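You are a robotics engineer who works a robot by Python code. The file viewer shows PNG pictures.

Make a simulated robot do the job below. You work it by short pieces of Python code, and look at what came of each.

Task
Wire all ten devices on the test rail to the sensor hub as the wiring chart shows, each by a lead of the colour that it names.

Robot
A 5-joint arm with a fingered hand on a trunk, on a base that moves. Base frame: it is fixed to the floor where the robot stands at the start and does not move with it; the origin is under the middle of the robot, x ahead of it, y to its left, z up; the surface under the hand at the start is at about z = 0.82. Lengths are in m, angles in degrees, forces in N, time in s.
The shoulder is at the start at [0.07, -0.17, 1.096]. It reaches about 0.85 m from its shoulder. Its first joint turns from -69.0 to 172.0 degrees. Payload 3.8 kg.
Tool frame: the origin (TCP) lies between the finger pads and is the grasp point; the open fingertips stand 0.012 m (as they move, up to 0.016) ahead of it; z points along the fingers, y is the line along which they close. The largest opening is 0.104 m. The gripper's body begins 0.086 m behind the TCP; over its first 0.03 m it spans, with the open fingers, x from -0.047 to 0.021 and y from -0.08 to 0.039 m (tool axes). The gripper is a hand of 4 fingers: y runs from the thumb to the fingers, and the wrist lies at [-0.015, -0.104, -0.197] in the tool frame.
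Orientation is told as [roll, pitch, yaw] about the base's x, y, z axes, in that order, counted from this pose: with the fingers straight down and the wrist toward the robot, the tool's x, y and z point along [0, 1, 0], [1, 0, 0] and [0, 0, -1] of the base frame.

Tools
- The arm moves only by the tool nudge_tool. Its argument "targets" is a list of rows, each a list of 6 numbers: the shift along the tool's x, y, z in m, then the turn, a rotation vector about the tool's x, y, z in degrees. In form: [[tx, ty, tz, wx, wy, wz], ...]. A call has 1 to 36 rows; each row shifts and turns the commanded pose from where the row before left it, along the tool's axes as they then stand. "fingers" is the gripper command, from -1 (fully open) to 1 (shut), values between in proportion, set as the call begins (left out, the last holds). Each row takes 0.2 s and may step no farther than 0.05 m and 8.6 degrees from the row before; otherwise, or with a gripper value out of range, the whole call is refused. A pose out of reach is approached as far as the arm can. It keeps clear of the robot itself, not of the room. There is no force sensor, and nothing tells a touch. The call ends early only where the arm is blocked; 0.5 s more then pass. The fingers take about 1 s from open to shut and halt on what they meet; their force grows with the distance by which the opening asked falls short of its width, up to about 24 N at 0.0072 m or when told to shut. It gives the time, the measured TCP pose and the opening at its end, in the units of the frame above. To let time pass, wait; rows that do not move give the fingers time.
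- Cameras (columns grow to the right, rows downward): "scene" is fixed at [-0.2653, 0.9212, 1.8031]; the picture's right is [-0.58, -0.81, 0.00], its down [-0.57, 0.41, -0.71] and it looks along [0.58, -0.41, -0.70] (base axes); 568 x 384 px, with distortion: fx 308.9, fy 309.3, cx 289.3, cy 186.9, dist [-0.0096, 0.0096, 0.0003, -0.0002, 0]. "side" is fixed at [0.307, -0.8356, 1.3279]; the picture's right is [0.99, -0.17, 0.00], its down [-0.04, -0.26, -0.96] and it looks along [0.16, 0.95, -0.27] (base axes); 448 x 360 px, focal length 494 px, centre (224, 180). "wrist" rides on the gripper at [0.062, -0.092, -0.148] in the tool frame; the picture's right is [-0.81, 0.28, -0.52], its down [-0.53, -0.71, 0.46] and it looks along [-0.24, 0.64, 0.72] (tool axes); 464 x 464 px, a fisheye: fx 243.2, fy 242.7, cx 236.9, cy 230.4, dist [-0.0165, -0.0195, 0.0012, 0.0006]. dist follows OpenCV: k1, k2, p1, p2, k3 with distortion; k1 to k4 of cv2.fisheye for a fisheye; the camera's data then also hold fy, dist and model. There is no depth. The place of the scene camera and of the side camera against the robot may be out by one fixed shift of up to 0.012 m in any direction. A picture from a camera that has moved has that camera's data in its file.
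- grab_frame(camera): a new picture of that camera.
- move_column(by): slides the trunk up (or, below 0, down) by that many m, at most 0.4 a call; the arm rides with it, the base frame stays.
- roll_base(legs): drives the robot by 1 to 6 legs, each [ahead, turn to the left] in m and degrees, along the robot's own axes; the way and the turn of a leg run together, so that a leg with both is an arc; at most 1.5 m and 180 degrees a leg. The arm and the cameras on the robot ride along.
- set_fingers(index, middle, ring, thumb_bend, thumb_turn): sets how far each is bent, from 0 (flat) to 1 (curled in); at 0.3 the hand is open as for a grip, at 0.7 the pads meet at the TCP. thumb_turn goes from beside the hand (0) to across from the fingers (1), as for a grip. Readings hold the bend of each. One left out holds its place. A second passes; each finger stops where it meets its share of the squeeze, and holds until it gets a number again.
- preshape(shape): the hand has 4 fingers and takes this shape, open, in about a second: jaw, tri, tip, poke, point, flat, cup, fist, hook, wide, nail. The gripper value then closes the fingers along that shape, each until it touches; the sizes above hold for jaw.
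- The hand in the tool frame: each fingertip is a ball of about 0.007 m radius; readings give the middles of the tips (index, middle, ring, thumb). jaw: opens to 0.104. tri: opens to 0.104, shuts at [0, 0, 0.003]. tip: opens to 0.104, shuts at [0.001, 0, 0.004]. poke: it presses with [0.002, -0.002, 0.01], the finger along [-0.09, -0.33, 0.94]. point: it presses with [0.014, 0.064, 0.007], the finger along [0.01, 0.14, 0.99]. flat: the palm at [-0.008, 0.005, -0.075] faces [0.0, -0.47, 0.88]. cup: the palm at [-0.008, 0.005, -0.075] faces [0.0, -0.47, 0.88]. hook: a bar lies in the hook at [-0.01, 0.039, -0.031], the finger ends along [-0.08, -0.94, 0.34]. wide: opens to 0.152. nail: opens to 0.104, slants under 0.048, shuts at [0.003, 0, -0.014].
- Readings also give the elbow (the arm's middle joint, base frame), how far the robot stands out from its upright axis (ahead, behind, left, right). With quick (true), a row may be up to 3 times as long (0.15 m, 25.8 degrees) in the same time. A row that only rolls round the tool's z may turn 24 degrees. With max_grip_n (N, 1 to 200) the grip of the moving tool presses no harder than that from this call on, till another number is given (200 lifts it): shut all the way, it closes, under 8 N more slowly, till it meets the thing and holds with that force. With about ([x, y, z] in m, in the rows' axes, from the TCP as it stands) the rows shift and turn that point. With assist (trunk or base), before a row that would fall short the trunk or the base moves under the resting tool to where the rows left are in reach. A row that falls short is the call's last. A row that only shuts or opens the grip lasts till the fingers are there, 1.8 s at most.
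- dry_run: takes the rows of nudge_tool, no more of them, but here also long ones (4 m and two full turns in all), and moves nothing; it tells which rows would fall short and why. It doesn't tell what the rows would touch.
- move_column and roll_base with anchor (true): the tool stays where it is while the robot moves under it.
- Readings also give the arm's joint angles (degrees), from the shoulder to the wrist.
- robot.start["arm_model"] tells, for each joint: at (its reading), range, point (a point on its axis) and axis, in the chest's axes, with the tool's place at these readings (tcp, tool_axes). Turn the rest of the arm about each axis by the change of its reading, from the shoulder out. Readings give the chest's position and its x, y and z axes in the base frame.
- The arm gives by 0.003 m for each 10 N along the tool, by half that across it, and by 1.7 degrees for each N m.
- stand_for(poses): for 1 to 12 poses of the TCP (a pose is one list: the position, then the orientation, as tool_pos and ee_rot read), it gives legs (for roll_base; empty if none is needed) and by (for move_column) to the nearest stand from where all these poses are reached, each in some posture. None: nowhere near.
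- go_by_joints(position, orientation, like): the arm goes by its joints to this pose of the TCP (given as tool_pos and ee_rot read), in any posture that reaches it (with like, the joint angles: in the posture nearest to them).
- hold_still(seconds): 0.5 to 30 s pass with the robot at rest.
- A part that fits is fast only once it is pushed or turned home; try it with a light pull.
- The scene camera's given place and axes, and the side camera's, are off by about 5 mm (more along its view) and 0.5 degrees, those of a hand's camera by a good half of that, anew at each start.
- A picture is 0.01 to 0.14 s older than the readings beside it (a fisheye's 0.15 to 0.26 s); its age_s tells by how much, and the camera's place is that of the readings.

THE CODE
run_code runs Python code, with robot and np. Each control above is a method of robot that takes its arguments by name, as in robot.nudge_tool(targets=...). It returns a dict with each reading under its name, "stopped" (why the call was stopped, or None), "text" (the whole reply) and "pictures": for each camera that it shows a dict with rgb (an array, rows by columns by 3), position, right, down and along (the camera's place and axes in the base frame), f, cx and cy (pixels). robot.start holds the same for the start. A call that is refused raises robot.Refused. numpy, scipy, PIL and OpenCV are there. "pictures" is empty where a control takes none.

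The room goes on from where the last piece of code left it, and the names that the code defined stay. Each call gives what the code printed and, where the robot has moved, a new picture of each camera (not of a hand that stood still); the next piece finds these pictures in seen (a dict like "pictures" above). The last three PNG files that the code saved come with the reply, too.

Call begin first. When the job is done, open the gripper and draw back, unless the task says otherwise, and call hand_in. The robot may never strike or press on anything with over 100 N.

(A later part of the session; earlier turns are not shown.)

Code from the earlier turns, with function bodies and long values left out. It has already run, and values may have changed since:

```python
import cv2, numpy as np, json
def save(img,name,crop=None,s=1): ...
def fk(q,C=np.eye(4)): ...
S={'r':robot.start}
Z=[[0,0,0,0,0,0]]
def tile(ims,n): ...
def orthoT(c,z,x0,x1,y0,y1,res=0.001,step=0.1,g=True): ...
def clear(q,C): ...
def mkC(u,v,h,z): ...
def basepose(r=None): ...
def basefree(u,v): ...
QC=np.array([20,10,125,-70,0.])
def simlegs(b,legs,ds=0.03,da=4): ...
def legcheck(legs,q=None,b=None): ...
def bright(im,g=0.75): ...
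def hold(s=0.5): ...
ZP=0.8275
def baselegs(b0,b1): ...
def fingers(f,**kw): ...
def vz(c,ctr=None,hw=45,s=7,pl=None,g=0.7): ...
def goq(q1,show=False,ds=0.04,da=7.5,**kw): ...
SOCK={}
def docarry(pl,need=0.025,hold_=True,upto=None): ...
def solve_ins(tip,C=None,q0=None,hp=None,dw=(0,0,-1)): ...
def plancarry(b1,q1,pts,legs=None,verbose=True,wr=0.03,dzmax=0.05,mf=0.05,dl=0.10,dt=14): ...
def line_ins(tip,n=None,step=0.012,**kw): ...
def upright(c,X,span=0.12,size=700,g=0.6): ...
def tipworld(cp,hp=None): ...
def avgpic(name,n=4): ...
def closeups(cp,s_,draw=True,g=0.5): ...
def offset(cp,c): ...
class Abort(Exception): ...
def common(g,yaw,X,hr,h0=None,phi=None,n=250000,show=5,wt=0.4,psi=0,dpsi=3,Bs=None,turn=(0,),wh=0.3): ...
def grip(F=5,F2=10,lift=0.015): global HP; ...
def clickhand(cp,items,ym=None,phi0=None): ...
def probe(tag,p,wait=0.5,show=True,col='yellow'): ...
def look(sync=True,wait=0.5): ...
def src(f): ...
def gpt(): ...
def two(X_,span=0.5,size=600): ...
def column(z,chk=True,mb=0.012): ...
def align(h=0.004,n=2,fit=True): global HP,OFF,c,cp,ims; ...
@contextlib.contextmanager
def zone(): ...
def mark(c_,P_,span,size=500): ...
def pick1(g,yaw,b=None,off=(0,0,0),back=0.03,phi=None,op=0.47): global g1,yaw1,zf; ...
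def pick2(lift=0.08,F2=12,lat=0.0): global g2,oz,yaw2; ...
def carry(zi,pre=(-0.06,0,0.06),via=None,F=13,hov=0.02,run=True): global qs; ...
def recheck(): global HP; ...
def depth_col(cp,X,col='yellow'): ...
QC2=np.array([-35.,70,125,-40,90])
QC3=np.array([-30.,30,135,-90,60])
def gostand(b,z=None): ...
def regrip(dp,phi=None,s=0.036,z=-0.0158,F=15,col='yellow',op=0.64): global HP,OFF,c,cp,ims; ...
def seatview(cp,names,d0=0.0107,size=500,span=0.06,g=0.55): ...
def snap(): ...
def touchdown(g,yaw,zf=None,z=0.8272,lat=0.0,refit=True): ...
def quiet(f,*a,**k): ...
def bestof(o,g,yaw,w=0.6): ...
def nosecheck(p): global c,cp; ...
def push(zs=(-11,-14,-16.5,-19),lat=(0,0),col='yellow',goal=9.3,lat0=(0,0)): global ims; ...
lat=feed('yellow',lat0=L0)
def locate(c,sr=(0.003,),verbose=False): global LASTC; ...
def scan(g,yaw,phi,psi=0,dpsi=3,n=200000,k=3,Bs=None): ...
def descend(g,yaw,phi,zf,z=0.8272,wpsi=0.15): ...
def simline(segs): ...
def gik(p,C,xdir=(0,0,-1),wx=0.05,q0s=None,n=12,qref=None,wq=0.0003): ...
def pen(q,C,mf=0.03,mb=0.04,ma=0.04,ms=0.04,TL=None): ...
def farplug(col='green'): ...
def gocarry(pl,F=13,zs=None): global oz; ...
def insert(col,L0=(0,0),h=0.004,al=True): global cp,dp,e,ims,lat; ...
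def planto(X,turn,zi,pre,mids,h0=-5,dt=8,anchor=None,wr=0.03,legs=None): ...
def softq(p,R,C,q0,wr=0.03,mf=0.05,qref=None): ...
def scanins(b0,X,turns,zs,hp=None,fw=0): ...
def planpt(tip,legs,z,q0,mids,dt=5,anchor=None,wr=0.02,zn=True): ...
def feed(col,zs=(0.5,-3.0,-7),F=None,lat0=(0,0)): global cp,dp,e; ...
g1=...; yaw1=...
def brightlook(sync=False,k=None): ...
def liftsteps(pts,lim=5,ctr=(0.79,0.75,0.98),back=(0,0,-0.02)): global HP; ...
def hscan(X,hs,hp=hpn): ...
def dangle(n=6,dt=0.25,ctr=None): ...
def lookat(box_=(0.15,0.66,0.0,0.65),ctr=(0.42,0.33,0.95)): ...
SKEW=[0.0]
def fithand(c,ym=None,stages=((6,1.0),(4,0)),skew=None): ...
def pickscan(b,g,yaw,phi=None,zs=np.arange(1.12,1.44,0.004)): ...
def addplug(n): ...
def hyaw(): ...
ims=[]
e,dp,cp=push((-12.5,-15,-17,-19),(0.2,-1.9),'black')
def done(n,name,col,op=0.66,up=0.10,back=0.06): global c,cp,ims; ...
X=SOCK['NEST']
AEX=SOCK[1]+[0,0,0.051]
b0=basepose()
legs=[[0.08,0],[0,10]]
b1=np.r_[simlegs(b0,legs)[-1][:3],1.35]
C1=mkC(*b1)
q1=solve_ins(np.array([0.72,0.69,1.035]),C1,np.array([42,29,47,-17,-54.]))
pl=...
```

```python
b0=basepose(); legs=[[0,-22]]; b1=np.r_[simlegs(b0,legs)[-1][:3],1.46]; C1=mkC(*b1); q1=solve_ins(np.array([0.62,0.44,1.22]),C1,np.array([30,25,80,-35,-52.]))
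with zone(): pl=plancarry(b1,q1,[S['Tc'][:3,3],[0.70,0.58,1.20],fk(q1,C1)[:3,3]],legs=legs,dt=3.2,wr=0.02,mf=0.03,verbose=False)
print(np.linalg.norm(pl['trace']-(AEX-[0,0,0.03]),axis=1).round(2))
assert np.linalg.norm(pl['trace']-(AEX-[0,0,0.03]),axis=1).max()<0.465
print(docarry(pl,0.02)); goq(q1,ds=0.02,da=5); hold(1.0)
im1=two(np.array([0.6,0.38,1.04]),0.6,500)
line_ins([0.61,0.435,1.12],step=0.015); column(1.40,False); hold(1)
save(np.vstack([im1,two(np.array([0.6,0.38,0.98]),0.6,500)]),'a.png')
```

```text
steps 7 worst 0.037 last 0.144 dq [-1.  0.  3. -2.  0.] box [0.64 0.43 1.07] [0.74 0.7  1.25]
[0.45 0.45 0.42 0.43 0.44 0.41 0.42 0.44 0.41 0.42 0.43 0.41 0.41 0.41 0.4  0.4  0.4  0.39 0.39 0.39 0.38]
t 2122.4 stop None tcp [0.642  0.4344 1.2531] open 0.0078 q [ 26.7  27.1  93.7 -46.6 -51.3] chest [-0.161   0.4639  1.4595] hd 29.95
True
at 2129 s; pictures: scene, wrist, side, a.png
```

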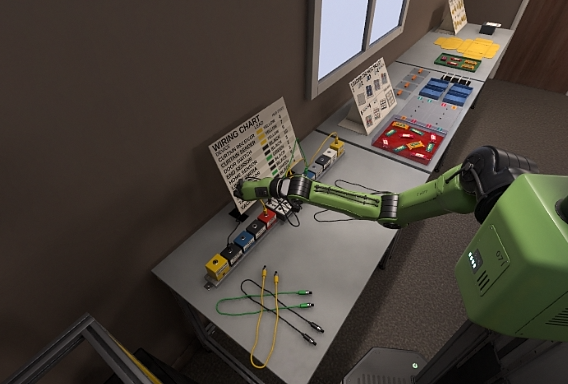

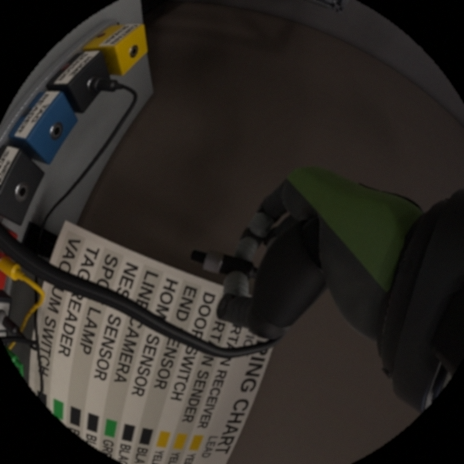

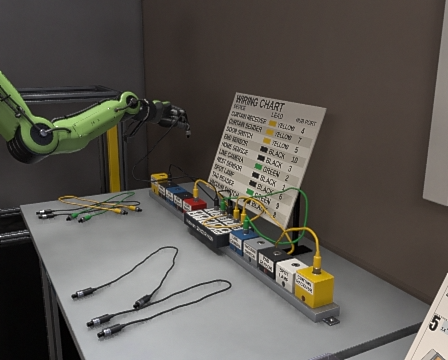

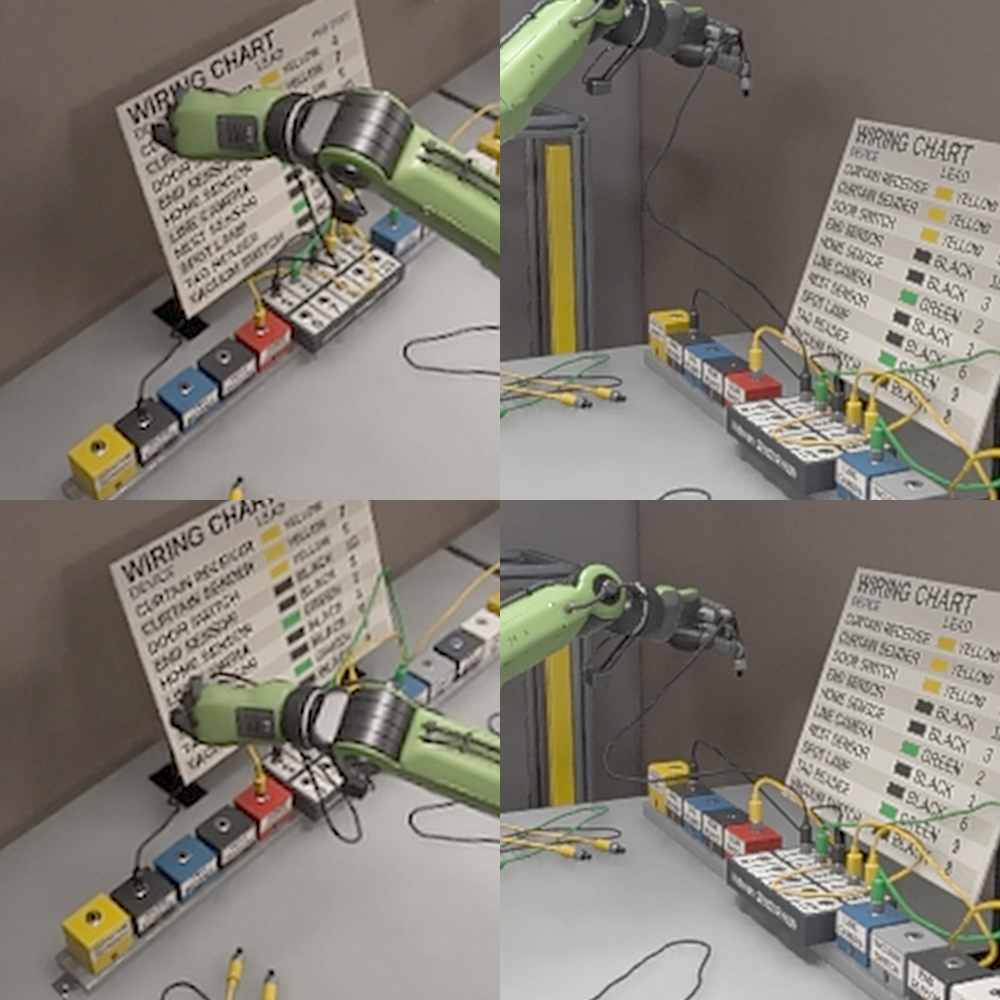

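```python
line_ins([0.6005,0.43,1.03],step=0.015); column(1.34,False); column(1.29,False); hold(0.5); print(S['q'].round(0),hyaw(),clear(S['q'],S['C']))
c=look(); cp=locate(c,verbose=True); SKEW[0]=-3; HP,_=fithand(cp); s_=avgpic('side',6); vs,ims_=closeups(cp,s_); save(tile(ims_,2),'a.png'); print((tipworld(cp)[0]-X)*1000,tipworld(cp)[1])
```

```text
[ 14.  26.  86. -25. -50.] -21.107346512819927 {'f': (np.float64(0.03501725107081539), 'plugbDOOR'), 'b': (np.float64(0.08087619505743435), 'railL'), 'a': (np.float64(0.11717981622916729), 'table'), 's': np.float64(0.1338565142369123)}
pnp n 16 inl 12 med 0.20 corr [ 0.62  1.01 -0.29  0.07  0.02  0.18]
hand fit tip [ 0.0343 -0.003   0.002 ] phi 67.6 skew -3.0 pinch at s=0.0361 y=-0.0011 z=-0.0117 rms 2.5 tips z -0.0132 -0.0147 sep 0.0248
[ 3.4945  1.5857 33.1544] [ 0.0596 -0.0179 -0.9981]
at 2133 s; pictures: scene, wrist, side, a.png
```

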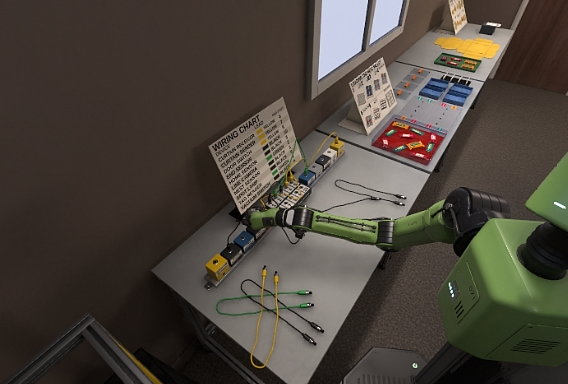

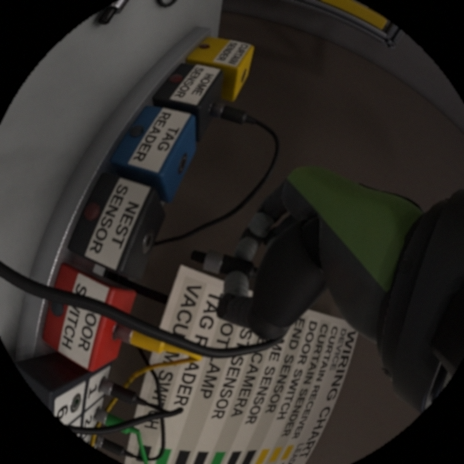

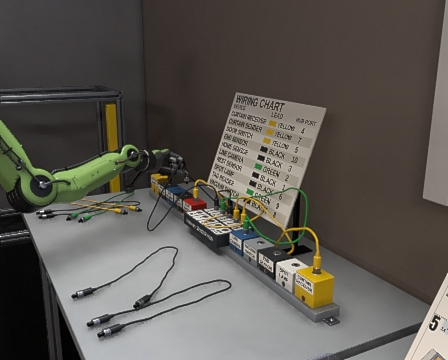

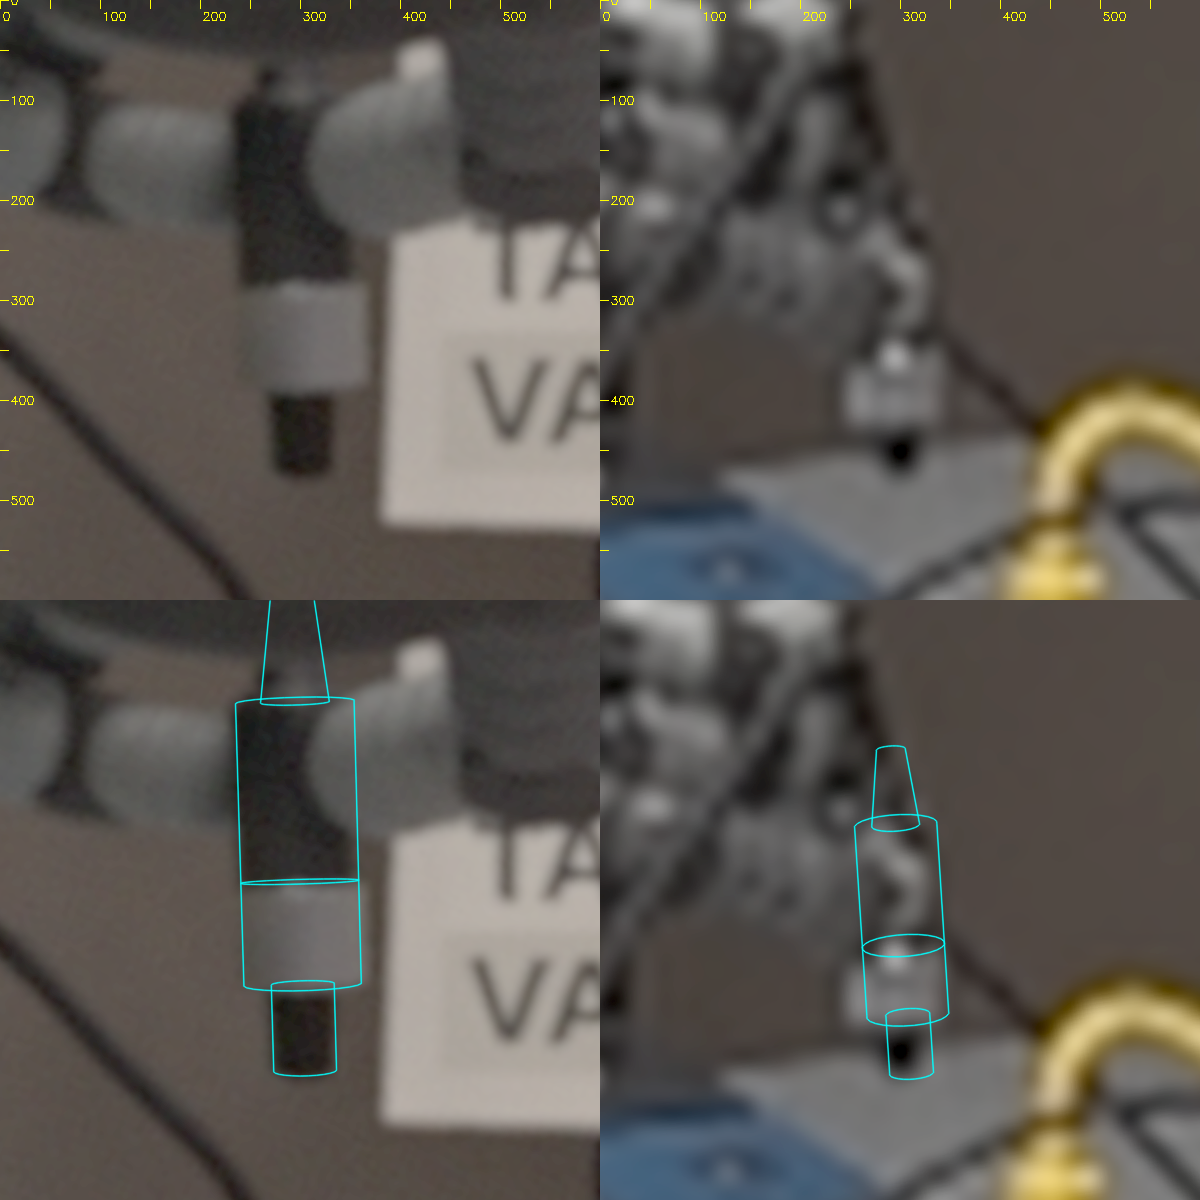

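```python
HP=clickhand(cp,[(vs[0],np.array([303.,472]),(294,190),0.0003),(vs[1],np.array([300.,476]),(288,240),0.0005)]); OFF=offset(cp,c)
line_ins(X+[0,0,0.012]-OFF); c=look(False); cp=locate(c,verbose=True)
e=align(0.004,3,fit=False)
save(np.vstack([np.hstack(ims),cv2.resize(nosecheck((0,0,3.5)),(1152,576))]),'a.png')
```

```text
tip [ 0.0349 -0.0037  0.0004] phi 68.1 skew -3.4 pinch at s=0.0366 y=-0.0016 z=-0.0133 res [-0.3  0.1  0.   0.3 -0.2 -0.1 -0.6 -1.4  0.   0.3]
pnp n 14 inl 10 med 0.21 corr [ 0.4   0.81 -0.13 -0.09  0.06  0.11]
tip err [-0.1 -0.   4.4] d [-0.002 -0.002 -1.   ] OFF [ 0.5  1.1 -0.9]
hand [-0.4  0.3  3.7]
wrist right [ 0.15 -0.99]; side right [ 0.92 -0.4 ];
at 2137 s; pictures: scene, wrist, side, a.png
```

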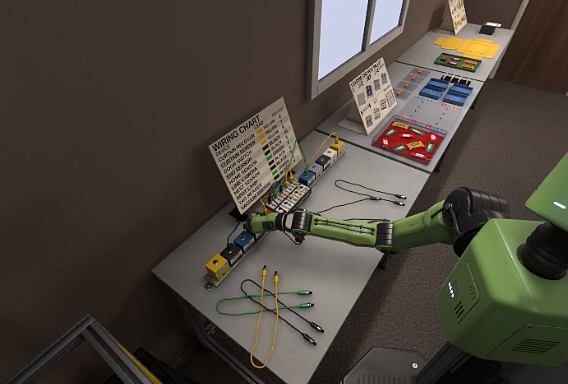

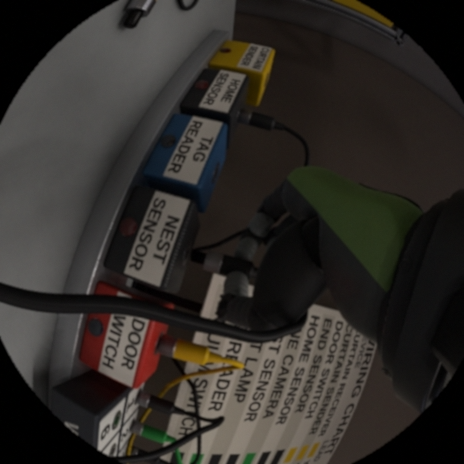

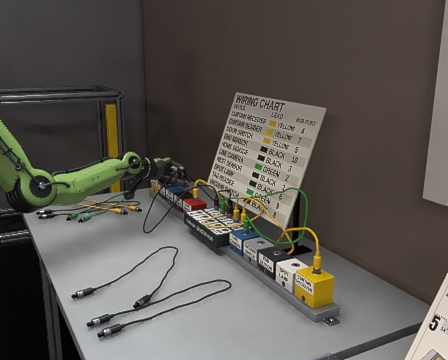

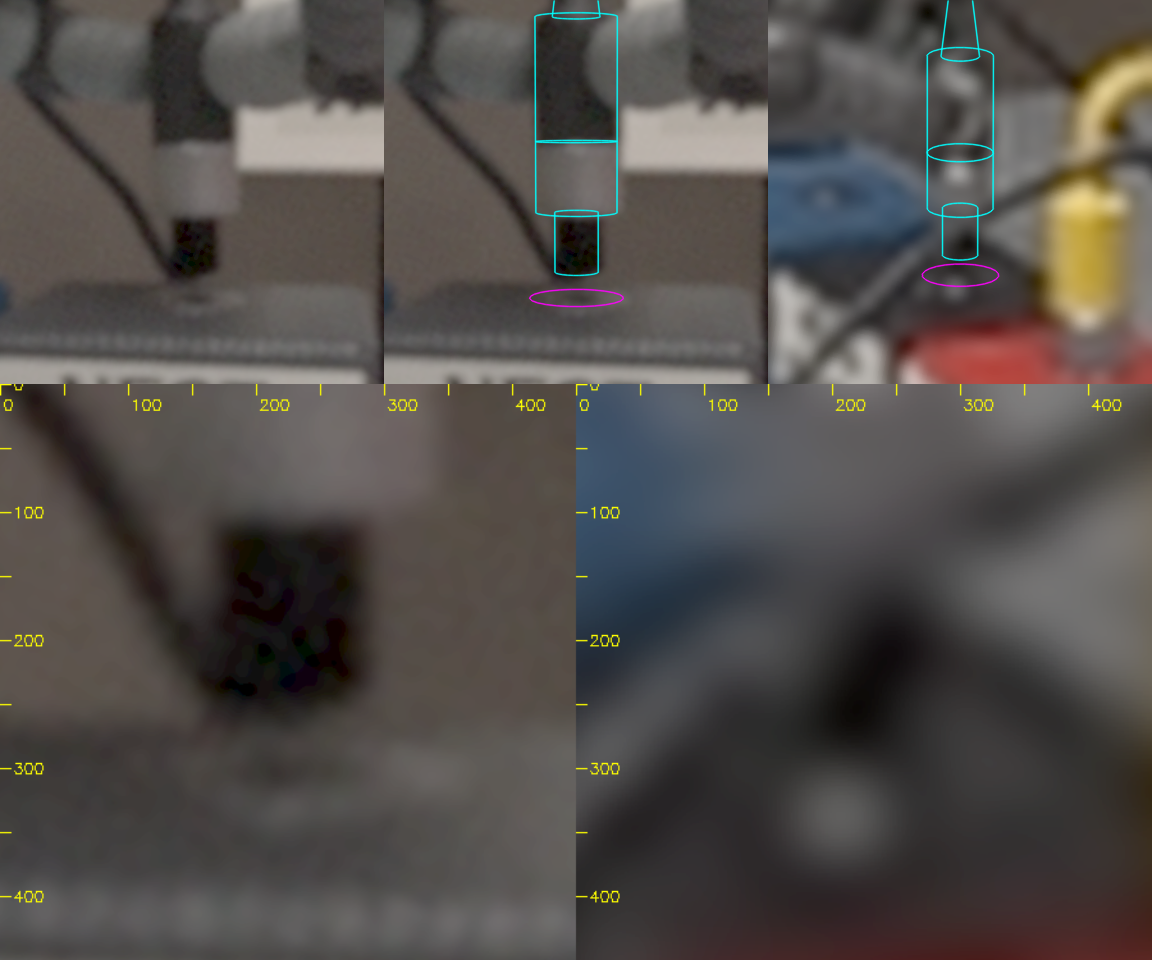

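```python
def feed2(col,L=(0,0)):
    global e,dp,cp,ims,lat
    ims=[]; L=np.array(L,float); y=S['Tc'][:2,1]/np.linalg.norm(S['Tc'][:2,1])
    e,dp0,cp=probe('in',(L[0],L[1],0.5),col=col); e,dp,cp=probe('in',(L[0],L[1],-3),col=col)
    if dp-dp0<1.3 and dp<1.9:
        line_ins(X+np.array([L[0],L[1],2.5])/1000-OFF,tol=0.02); save(tile(ims,4),'a.png'); raise Abort('not entering')
    lat=L.copy()
    for z_ in (-6.5,-9.5):
        lat=lat-0.5*(e[:2]-L)-y*0.5; e,dp,cp=probe('in',(round(float(lat[0]),1),round(float(lat[1]),1),z_),col=col)
    lat=lat-0.6*(e[:2]-L)-y*0.4; save(tile(ims,4),'a.png')
def home(col,L=(0,0),zs=(-12.5,-15,-17,-19)):
    global e,dp,cp,ims
    robot.nudge_tool(targets=Z,fingers=1.0,max_grip_n=15); e,dp,cp=push(zs,lat,col,lat0=L); save(tile(ims,4),'a.png')
feed2('black')
ft=np.array(S['r']['fingertips'])
if dp>4.5 and abs(ft[0,0]-ft[3,0])<0.004: home('black')
```

```text
in (np.float64(0.0), np.float64(0.0), 0.5) hand [-0.2  0.2  0.5] depth -0.1 open 0.0078 [0.0042, 0.0113, -0.0132] [0.0027, -0.0135, -0.0147]
in (np.float64(0.0), np.float64(0.0), -3) hand [-0.8  0.8 -2.1] depth 2.0 open 0.0079 [0.0042, 0.0113, -0.0132] [0.0027, -0.0135, -0.0147]
in (0.2, -0.9, -6.5) hand [-0.5  0.4 -5.2] depth 4.0 open 0.0078 [0.004, 0.01, -0.0133] [0.0018, -0.0129, -0.0148]
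in (0.2, -1.5, -9.5) hand [-0.3  0.3 -6.7] depth 5.2 open 0.0077 [0.004, 0.01, -0.0133] [0.0018, -0.0131, -0.0161]
push (0.2, -2.1, -12.5) hand [-0.5 -0.1 -8.3] depth 6.4 open 0.0081 [0.0032, 0.0101, -0.0131] [0.003, -0.0136, -0.0154]
push (0.5, -2.0, -15) hand [-1.   0.6 -9.3] depth 7.0 open 0.0082 [0.0025, 0.0096, -0.0142] [0.0019, -0.0128, -0.0161]
push (1.1, -2.4, -17) hand [-0.1  0.7 -9.9] depth 6.9 open 0.0086 [0.0025, 0.0096, -0.0142] [0.0019, -0.0128, -0.0161]
push (1.2, -2.8, -19) hand [ -0.1  -0.3 -13.7] depth 10.9 open 0.0086 [0.0025, 0.0096, -0.0142] [0.0019, -0.0128, -0.0161]
at 2145 s; pictures: scene, wrist, side, a.png
```

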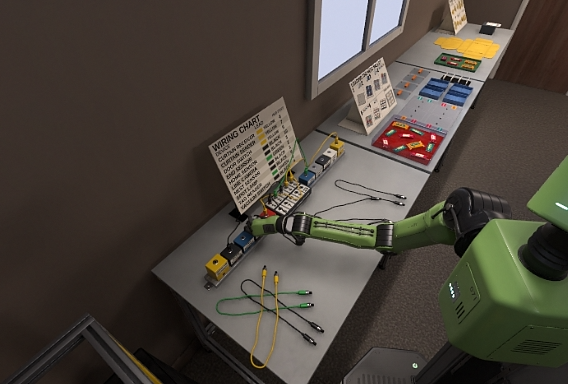

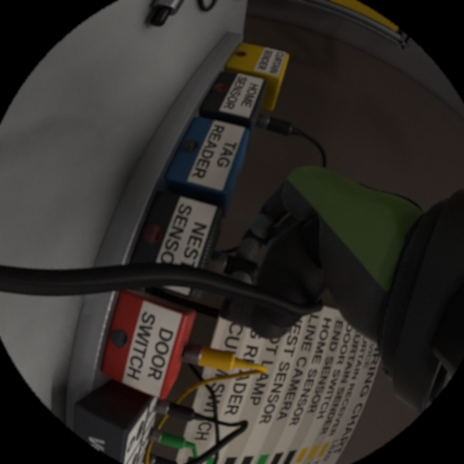

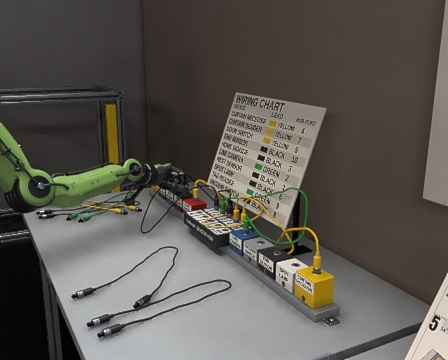

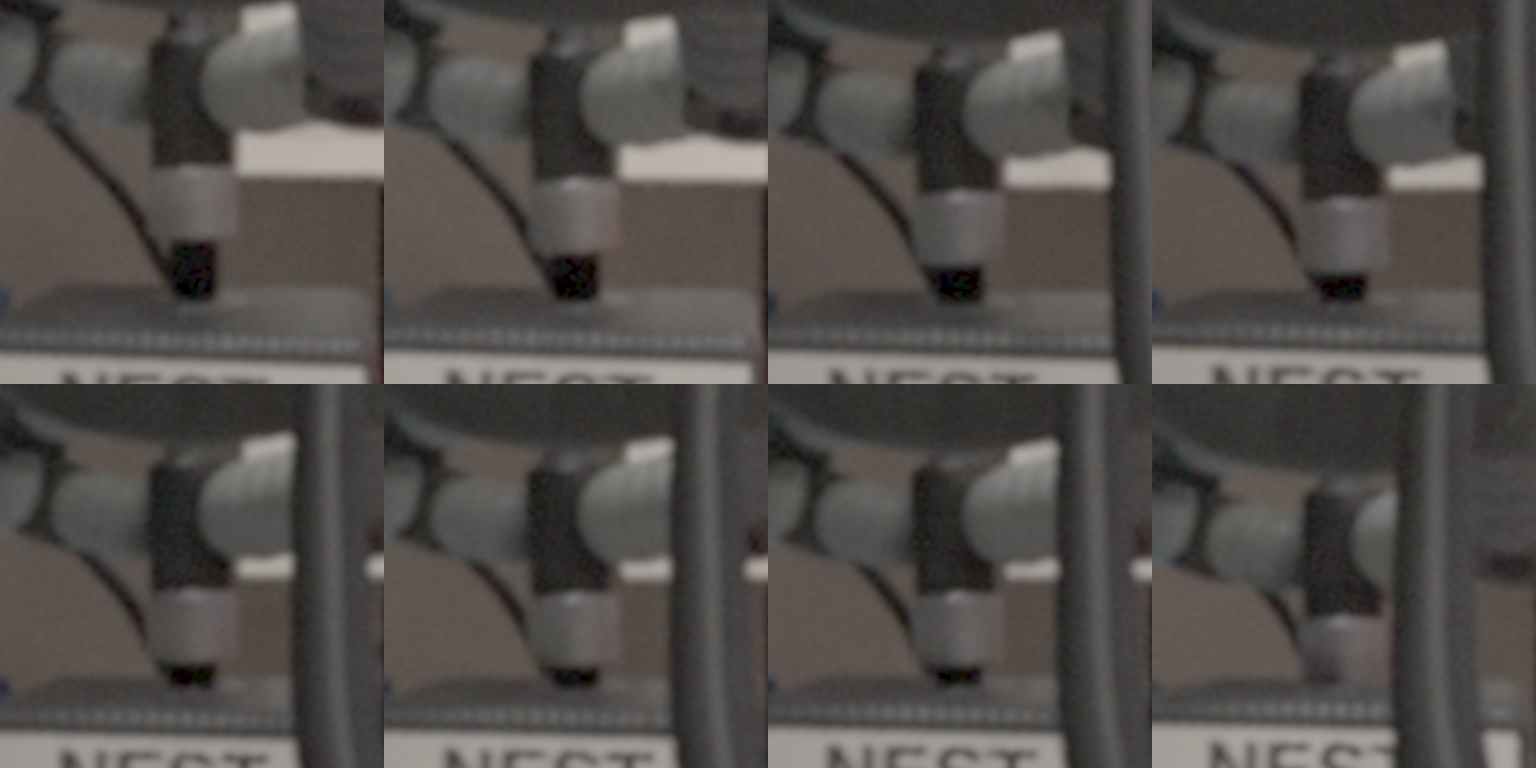

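```python
done('NEST','black Bk','black',op=0.62,up=0.12,back=0.07); save(lookat((0.15,0.7,0.0,0.65)),'b.png')
```

```text
pull (0, 0, np.float64(-10.3)) hand [ -0.5  -0.1 -11.3] depth 11.1 open 0.0073 [0.0068, 0.01, -0.0128] [0.0023, -0.0133, -0.0153]
open 0.0207 tips [[0.0033, 0.0175, -0.014], [-0.0087, -0.0048, -0.0476]] [0.0013, -0.0178, -0.0147]
depth open 10.8
softline end [  6.  23.  97. -31. -49.] [0.534 0.457 0.928] x [-0.36  0.18 -0.91] z [ 0.87 -0.29 -0.4 ] clear 0.070 self 0.119 f 0.046
final depth 11.2
at 2155 s; pictures: scene, wrist, side, a.png, b.png
```

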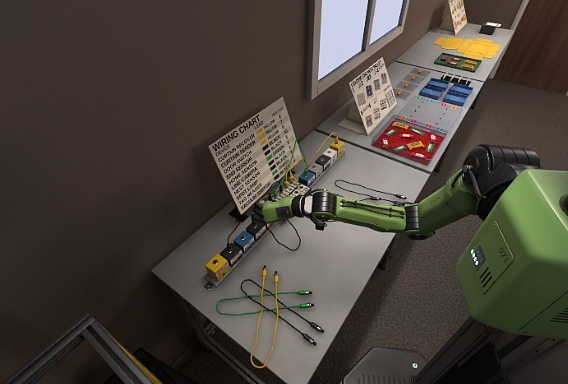

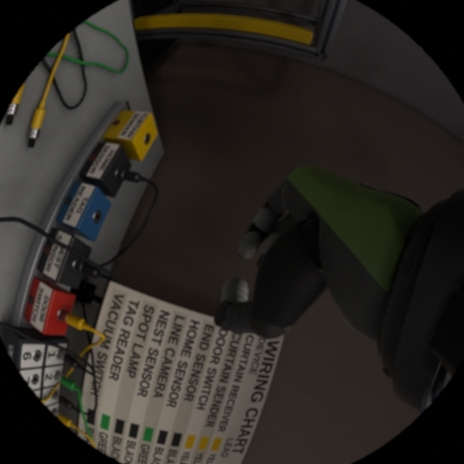

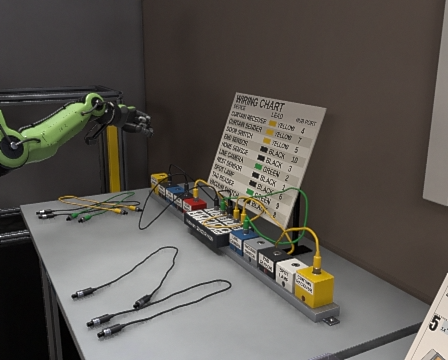

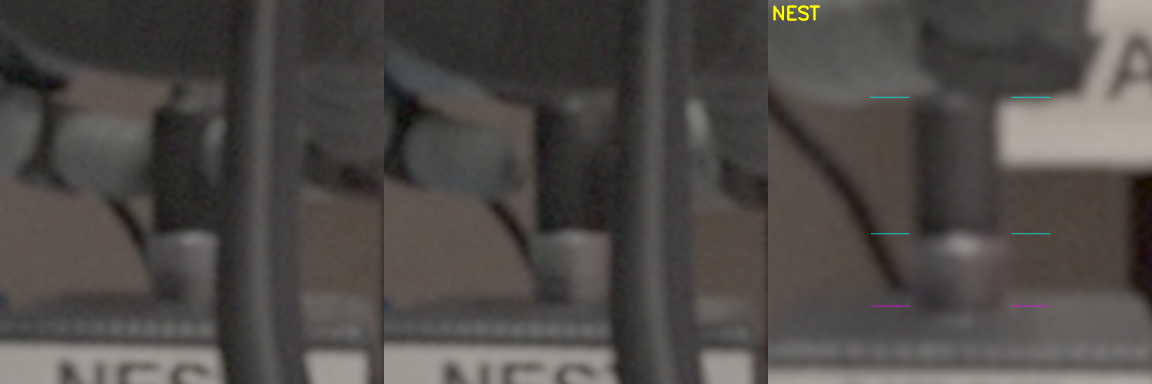

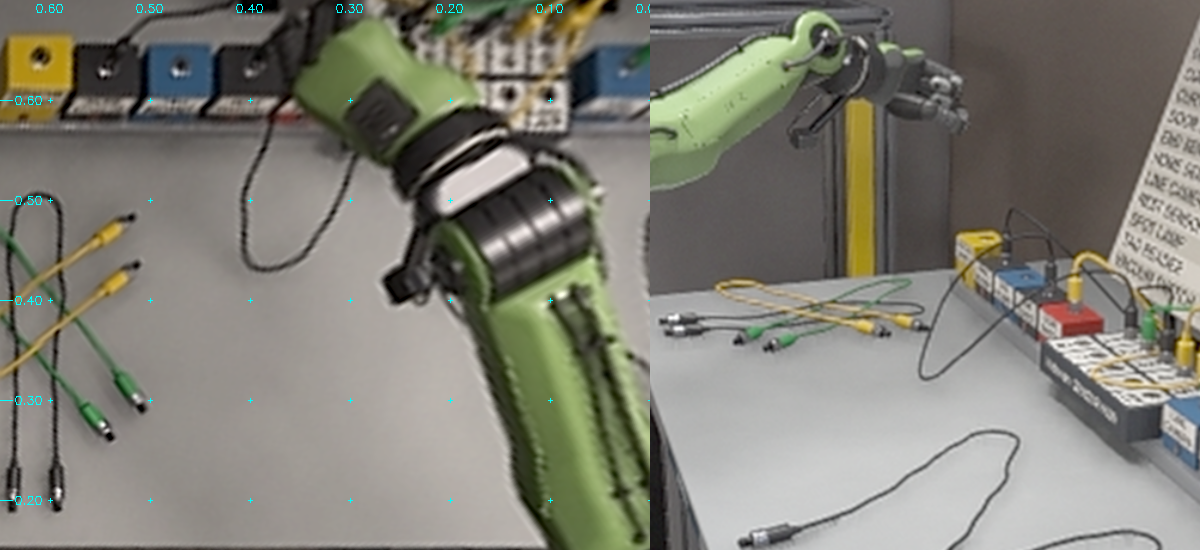

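```python
for n in ('END',10,9,8,'VAC'): print(n); hscan(SOCK[n],range(-40,31,14))
X=SOCK['END']; g=np.array([0.222,-0.099,ZP]); yaw=190
o=quiet(common,g,yaw,X,(-30,25),-5,wt=0.05,turn=(0,-15,-30,-45,-60),n=500000,wh=0.15,dpsi=2,show=30); b=bestof(o,g,yaw,w=1.0)
s=avgpic('scene',4); save(bright(orthoT(s,0.826,0.12,0.66,-0.35,0.3,0.0007),0.8),'a.png')
```

```text
END
h -40 []
h -26 []
h -12 []
h 2 []
h 16 []
h 30 []
10
h -40 []
h -26 []
h -12 []
h 2 []
h 16 ['plugCAM 18.8(f4)']
h 30 ['plugCAM 10.6(f5)', 'plugbCAM 15.2(f5)']
9
h -40 []
h -26 []
h -12 []
h 2 []
h 16 []
h 30 []
8
h -40 []
h -26 []
h -12 []
h 2 []
h 16 []
h 30 []
VAC
h -40 ['plugCAM -0.3(f17)', 'plugbCAM 0.6(f17)']
h -26 ['plugCAM 0.5(f16)', 'plugbCAM 3.7(f16)']
h -12 ['plugCAM 5.8(f16)', 'plugbCAM 10.4(f16)']
h 2 ['plugCAM 16.4(f15)']
h 16 []
h 30 []
base [ -0.16  -0.61 106.92   1.22] psi -1.2 [-48.  87.  80.  25. 108.] | turn 0 z 1.12 h -19 dh -5.5 [ -1.  76.  52. -47.  19.] s -26.5 sens 8.5
base [ -0.21  -0.55 120.52   1.32] psi 0.4 [-50.  64.  53.  43.  95.] | turn -30 z 1.16 h -3 dh -4.3 [ 23.  59.  48. -23. -16.] s -21.0 sens 4.7
base [ -0.16  -0.59 109.61   1.25] psi -1.4 [-49.  81.  76.  26. 103.] | turn 0 z 1.16 h -19 dh -9.1 [-15.  78.  48. -43.  33.] s -23.1 sens 6.9
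at 2155 s; pictures: a.png
```

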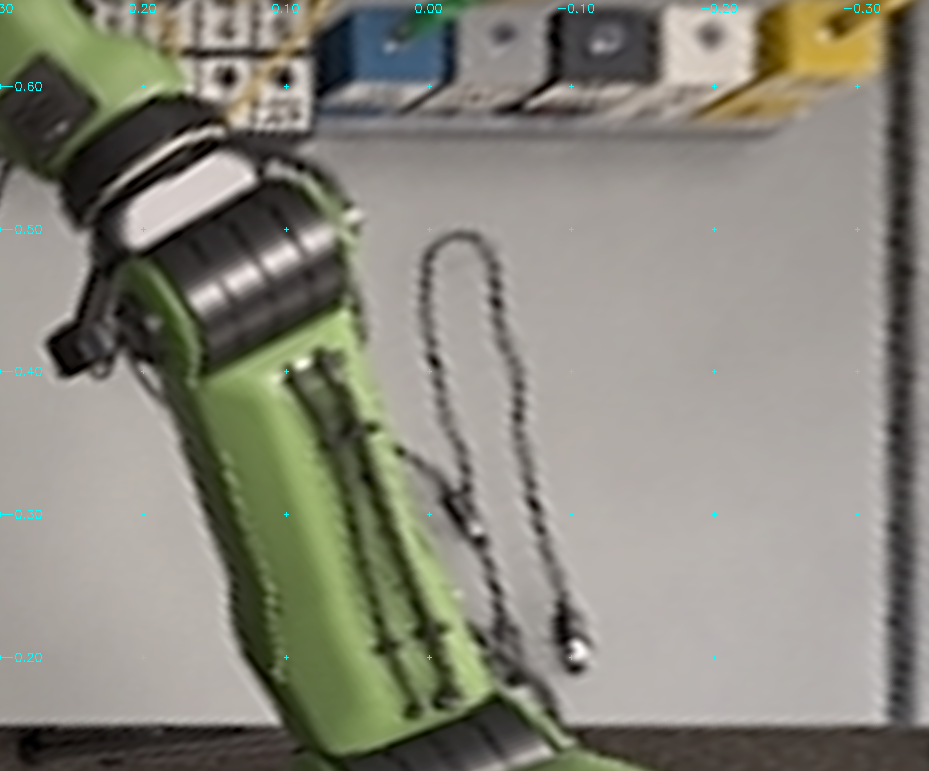

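```python
for bb in ([-0.21,-0.55,120.5],[-0.23,-0.52,122],[-0.22,-0.56,118],[-0.22,-0.50,126],[-0.2,-0.58,118]): pickscan(np.array(bb),g,yaw); print('   free',basefree(*bb[:2]))
b=np.array([-0.215,-0.55,120.5,1.32,0,-50,64,53,43,95])
b0=basepose(); 
for legs in baselegs(b0,b): print(np.round(legs,2).tolist(),[np.round(legcheck(legs,q,np.r_[b0[:3],1.46])[:2],3) for q in (b[5:10],QC2,QC3,QC)])
```

```text
[ -0.21  -0.55 120.5 ] z 1.320 psi 0.4 [-50.  64.  53.  43.  95.] jm 16
   free 0.06382023926967728
[ -0.23  -0.52 122.  ] z 1.332 psi -0.1 [-49.  59.  45.  50.  91.] jm 17
   free 0.07011362169330776
[ -0.22  -0.56 118.  ] z 1.300 psi -0.4 [-50.  68.  54.  44.  96.] jm 16
   free 0.07721359549995804
[ -0.22  -0.5  126.  ] z 1.360 psi -0.7 [-47.  52.  38.  54.  87.] jm 13
   free 0.053792402008341844
[ -0.2   -0.58 118.  ] z 1.296 psi -0.6 [-49.  69.  58.  40.  98.] jm 17
   free 0.06908996800200295
[[0.0, 57.02], [-1.02, 0.0], [0.0, 33.54]] [array([-0.011,  0.009]), array([0.057, 0.009]), array([0.123, 0.009]), array([0.084, 0.009])]
[[0.0, -122.98], [1.02, 0.0], [0.0, -146.46]] [array([0.14 , 0.009]), array([0.23 , 0.009]), array([0.123, 0.009]), array([0.084, 0.009])]
at 2155 s; pictures: none, as the robot has not moved
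```

```python
b=np.array([-0.23,-0.53,121,1.325,0,-49,60,47,48,92])
pick1(g,yaw,b); print(basepose())
```

```text
legs [[0.0, 56.099], [-0.997, 0.0], [0.0, 34.961]] clear 0.065 free 0.020 end [ -0.2298  -0.5314 121.0038]
t 2169.2 stop None tcp [-0.1436  0.0001  1.0887] open 0.0208 q [-35.5  71.4 125.5 -40.4  91.6] chest [-0.2245 -0.5404  1.4591] hd 121.26
open 0.0286 tips [[0.0022, 0.0218, -0.0145], [-0.0087, -0.0048, -0.0476]] [0.0016, -0.0219, -0.0152]
z 1.320 psi 0.4 [-50.  63.  48.  47.  94.]
plug [  0.2261  -0.0989 191.2084] rms 10.3
shift [4.1 0.1 0. ] 1.2 hover q [-38.  56.  30.  60.  85.] pick q [-47.  61.  44.  51.  90.] [-3.   0.1 -0.1] {'f': 0.0, 'b': 0.044, 'a': 0.113, 's': 0.247}
[ -0.2252  -0.5399 121.2359   1.359 ]
at 2175 s; pictures: scene, wrist, side, p.png
```

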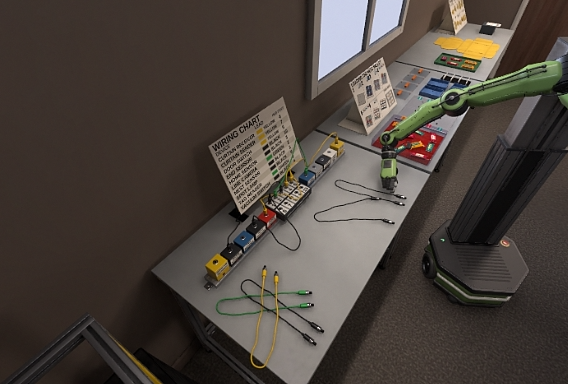

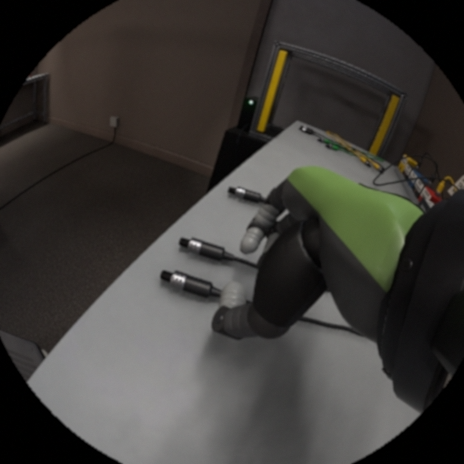

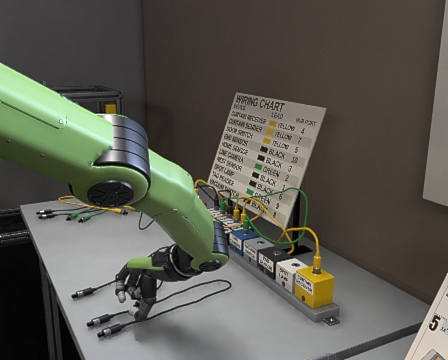

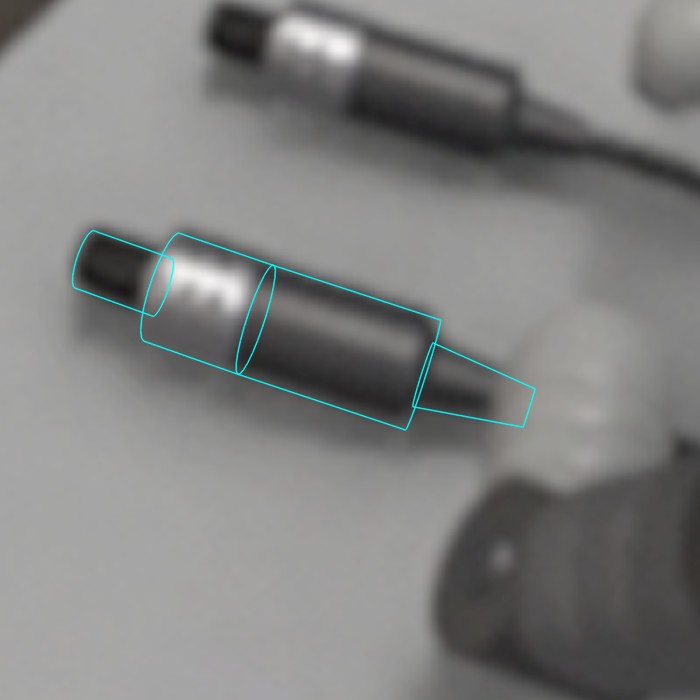

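```python
fingers(0.58); SKEW[0]=0
g2,yaw2=touchdown(g1,yaw1,lat=0.0)
c=look(False); save(vz(c,np.array([225,265]),70,5) if False else upright(c,g2,0.13,600)['rgb'],'a.png'); print(S['r']['fingertips'])
```

```text
open 0.0212 tips [[0.0026, 0.0179, -0.0127], [-0.0087, -0.0041, -0.0472]] [0.0019, -0.0194, -0.015]
z 1.316 psi -1.0 [-49.  62.  46.  50.  92.]
refit [-0.9  2.7] 4.7 rms 9.7
e [-2.   1.2 -1. ]
stopped None tips [0.8285 0.8298] lag [2.1 0.1 2.9]
[[0.0026, 0.0179, -0.0127], [-0.0087, -0.0041, -0.0472], [-0.0248, -0.0067, -0.0551], [0.0032, -0.0188, -0.0152]]
at 2182 s; pictures: scene, wrist, side, a.png
```

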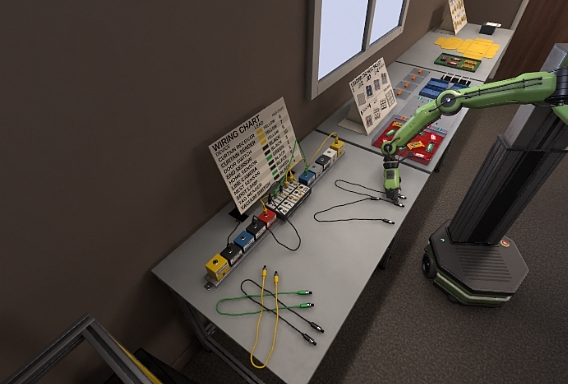

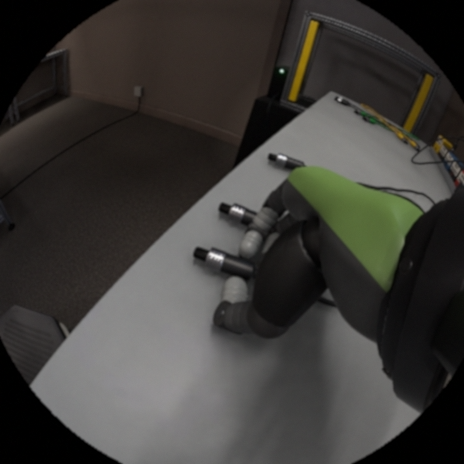

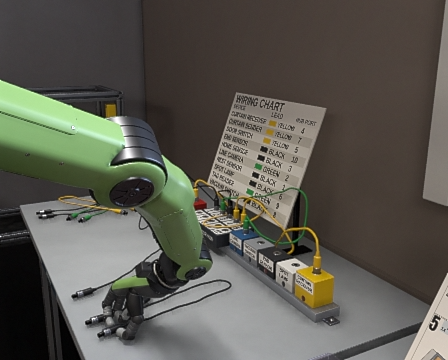

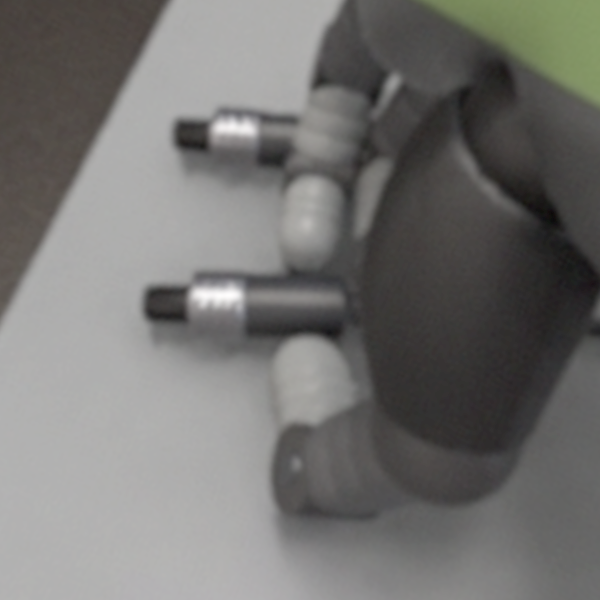

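```python
im=grip(5,12); column(S['C'][2,3]+0.08,False); c=look(); HP,im2=fithand(c); save(np.hstack([im,im2]),'a.png'); print(S['r']['opening'])
for sk in (-6,-3,3,6): fithand(c,skew=sk)
scanins(basepose(),X,(-30,-40,-50,-60),(1.10,1.16,1.22))
```

```text
open 0.0106 tips [[0.0044, 0.011, -0.0132], [-0.0079, -0.0036, -0.0524]] [0.0026, -0.0132, -0.016]
hand fit tip [ 0.035  -0.0018 -0.0009] phi 67.1 skew 0.0 pinch at s=0.0370 y=-0.0018 z=-0.0153 rms 9.7 tips z -0.0142 -0.0159 sep 0.0256
opening 0.0098
hand fit tip [ 0.0357 -0.0018 -0.0028] phi 71.4 skew 0.0 pinch at s=0.0367 y=-0.0018 z=-0.0145 rms 14.0 tips z -0.0142 -0.0159 sep 0.0256
0.0098
hand fit tip [ 0.0389 -0.0058 -0.0088] phi 81.4 skew -6.0 pinch at s=0.0386 y=-0.0018 z=-0.0146 rms 14.3 tips z -0.0142 -0.0159 sep 0.0256
hand fit tip [ 0.0374 -0.0038 -0.0055] phi 75.9 skew -3.0 pinch at s=0.0376 y=-0.0018 z=-0.0146 rms 14.0 tips z -0.0142 -0.0159 sep 0.0256
hand fit tip [ 0.0349  0.0001 -0.0005] phi 67.4 skew 3.0 pinch at s=0.0367 y=-0.0018 z=-0.0146 rms 13.4 tips z -0.0142 -0.0159 sep 0.0256
hand fit tip [ 0.0412  0.0024 -0.02  ] phi 93.7 skew 6.0 pinch at s=0.0405 y=-0.0018 z=-0.0175 rms 11.0 tips z -0.0142 -0.0159 sep 0.0256
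-30 1.1 h -9 dh -3.0 [ 28.  62.  50. -33. -25.] f 0.0170 rail b 0.042 a 0.031
-30 1.16 h -3 dh -4.1 [ 25.  60.  42. -19. -24.] f 0.0170 rail b 0.044 a 0.071
-40 1.1 h -5 dh -1.6 [ 45.  48.  46. -29. -46.] f 0.0170 rail b 0.043 a 0.015
-40 1.16 h -2 dh -1.8 [ 44.  46.  36. -18. -46.] f 0.0170 rail b 0.044 a 0.064
-50 1.1 h -2 dh -0.8 [ 57.  34.  36. -24. -60.] f 0.0170 rail b 0.044 a 0.029
at 2188 s; pictures: scene, wrist, side, a.png
```

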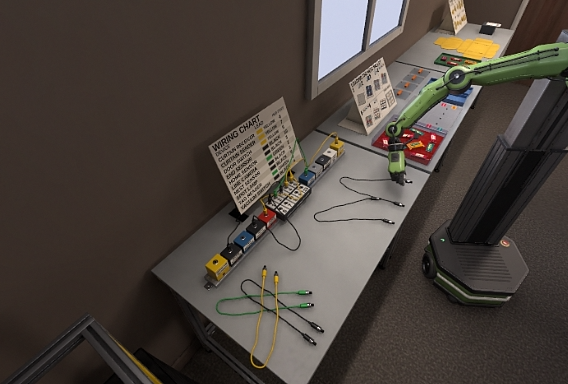

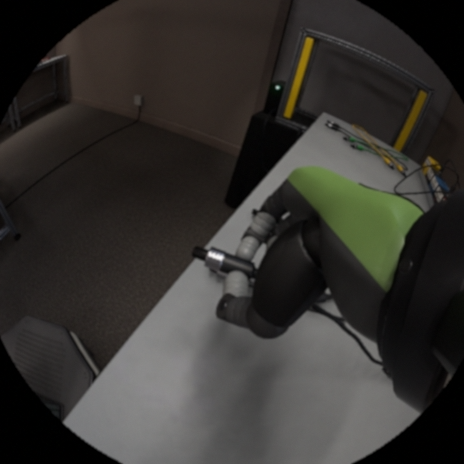

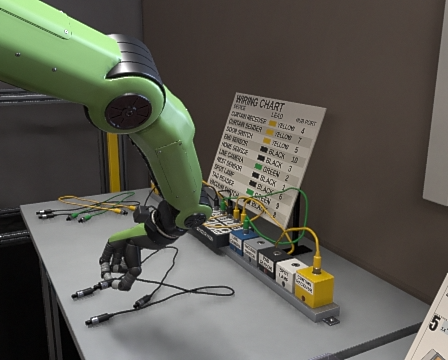

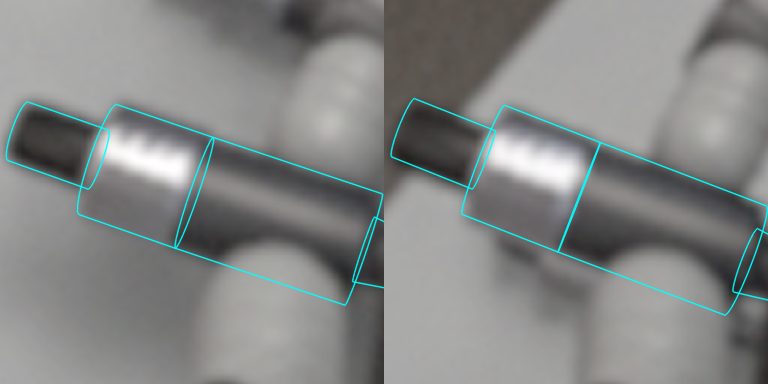

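```python
pl=planto(X,-36,1.16,(-0.10,0.0,0.07),[np.array([0.33,-0.10,1.0])],h0=-3,dt=4.5,wr=0.02)
```

```text
h [-2.3793] [ 37.  51.  39. -19. -38.]
end q [ 20.  59.  82. -52. -22.] [ 0.515 -0.06   0.987]
0 [ 0.  -4.5] z 1.38 [-50.  67.  47.  52.  85.] [ 0.22 -0.08  0.93] [ 0.26 -0.11  0.9 ] rot 8 d [-0.9 -0.3 -0. ] clr 0.084
1 [ 0.  -4.5] z 1.35 [-50.  74.  46.  57.  74.] [ 0.25 -0.07  0.94] [ 0.29 -0.1   0.91] rot 23 d [-0.9 -0.5 -0.2] clr 0.090
2 [ 0.  -4.5] z 1.32 [-46.  79.  44.  62.  64.] [ 0.29 -0.05  0.95] [ 0.32 -0.09  0.92] rot 36 d [-0.8 -0.6 -0.3] clr 0.099
3 [ 0.  -4.5] z 1.29 [-39.  82.  41.  65.  53.] [ 0.32 -0.03  0.97] [ 0.36 -0.08  0.94] rot 47 d [-0.7 -0.5 -0.5] clr 0.098
4 [ 0.  -4.5] z 1.25 [-25.  77.  92. -62.  22.] [ 0.38 -0.02  0.98] [ 0.42 -0.07  0.95] rot 39 d [-0.1 -0.2 -1. ] clr 0.091
5 [ 0.  -4.5] z 1.22 [-13.  74.  90. -59.  10.] [ 0.42 -0.02  0.99] [ 0.46 -0.07  0.96] rot 29 d [-0.  -0.1 -1. ] clr 0.109
6 [ 0.  -4.5] z 1.19 [ -1.  70.  88. -55.  -2.] [ 0.45 -0.02  1.  ] [ 0.49 -0.08  0.97] rot 18 d [-0.  -0.1 -1. ] clr 0.077
7 [ 0.  -4.5] z 1.16 [ 12.  63.  84. -53. -15.] [ 0.48 -0.03  1.  ] [ 0.52 -0.09  0.97] rot 6 d [ 0. -0. -1.] clr 0.047
steps 8 worst 0.047 last 0.047 dq [ 7. -4. -3.  0. -7.] box [ 0.22 -0.11  0.9 ] [0.52 0.02 1.  ]
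at 2188 s; pictures: none, as the robot has not moved
```

```python
gocarry(pl); print(S['q'].round(0)); line_ins(X+[-0.06,0,0.045],step=0.015)
c=look(); cp=locate(c,verbose=True); HP,_=fithand(cp); s_=avgpic('side',6); vs,ims_=closeups(cp,s_); save(tile(ims_,2),'a.png')
```

```text
t 2217.5 stop None tcp [ 0.5195 -0.0847  0.9687] open 0.0087 q [ 12.6  62.5  84.1 -52.4 -15.6] chest [-0.2266 -0.5397  1.1592] hd 85.34
hand fit tip [ 0.0361 -0.0013 -0.0019] phi 72.2 skew 0.0 pinch at s=0.0369 y=-0.0013 z=-0.0132 rms 5.1 tips z -0.0124 -0.0148 sep 0.0259
z 1.10 h -5 dh -2.2 [ 38.  54.  49. -30. -38.] f 0.018 rail b 0.044 a 0.016 s 0.241 side 0.009
z 1.13 h -4 dh -2.5 [ 36.  53.  46. -25. -37.] f 0.018 rail b 0.045 a 0.037 s 0.238 side 0.008
z 1.16 h -2 dh -2.6 [ 36.  52.  41. -18. -38.] f 0.018 rail b 0.045 a 0.061 s 0.235 side 0.008
z 1.19 h -0 dh -2.2 [ 37.  50.  33. -11. -40.] f 0.018 rail b 0.046 a 0.085 s 0.232 side 0.008
[ 20.  59.  82. -52. -23.]
pnp n 10 inl 10 med 0.12 corr [-0.93 -1.41 -2.56  0.31  0.04  0.09]
hand fit tip [ 0.0359 -0.0013 -0.0014] phi 70.9 skew 0.0 pinch at s=0.0369 y=-0.0013 z=-0.0135 rms 4.9 tips z -0.0124 -0.0148 sep 0.0259
at 2221 s; pictures: scene, wrist, side, h.png, a.png
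```

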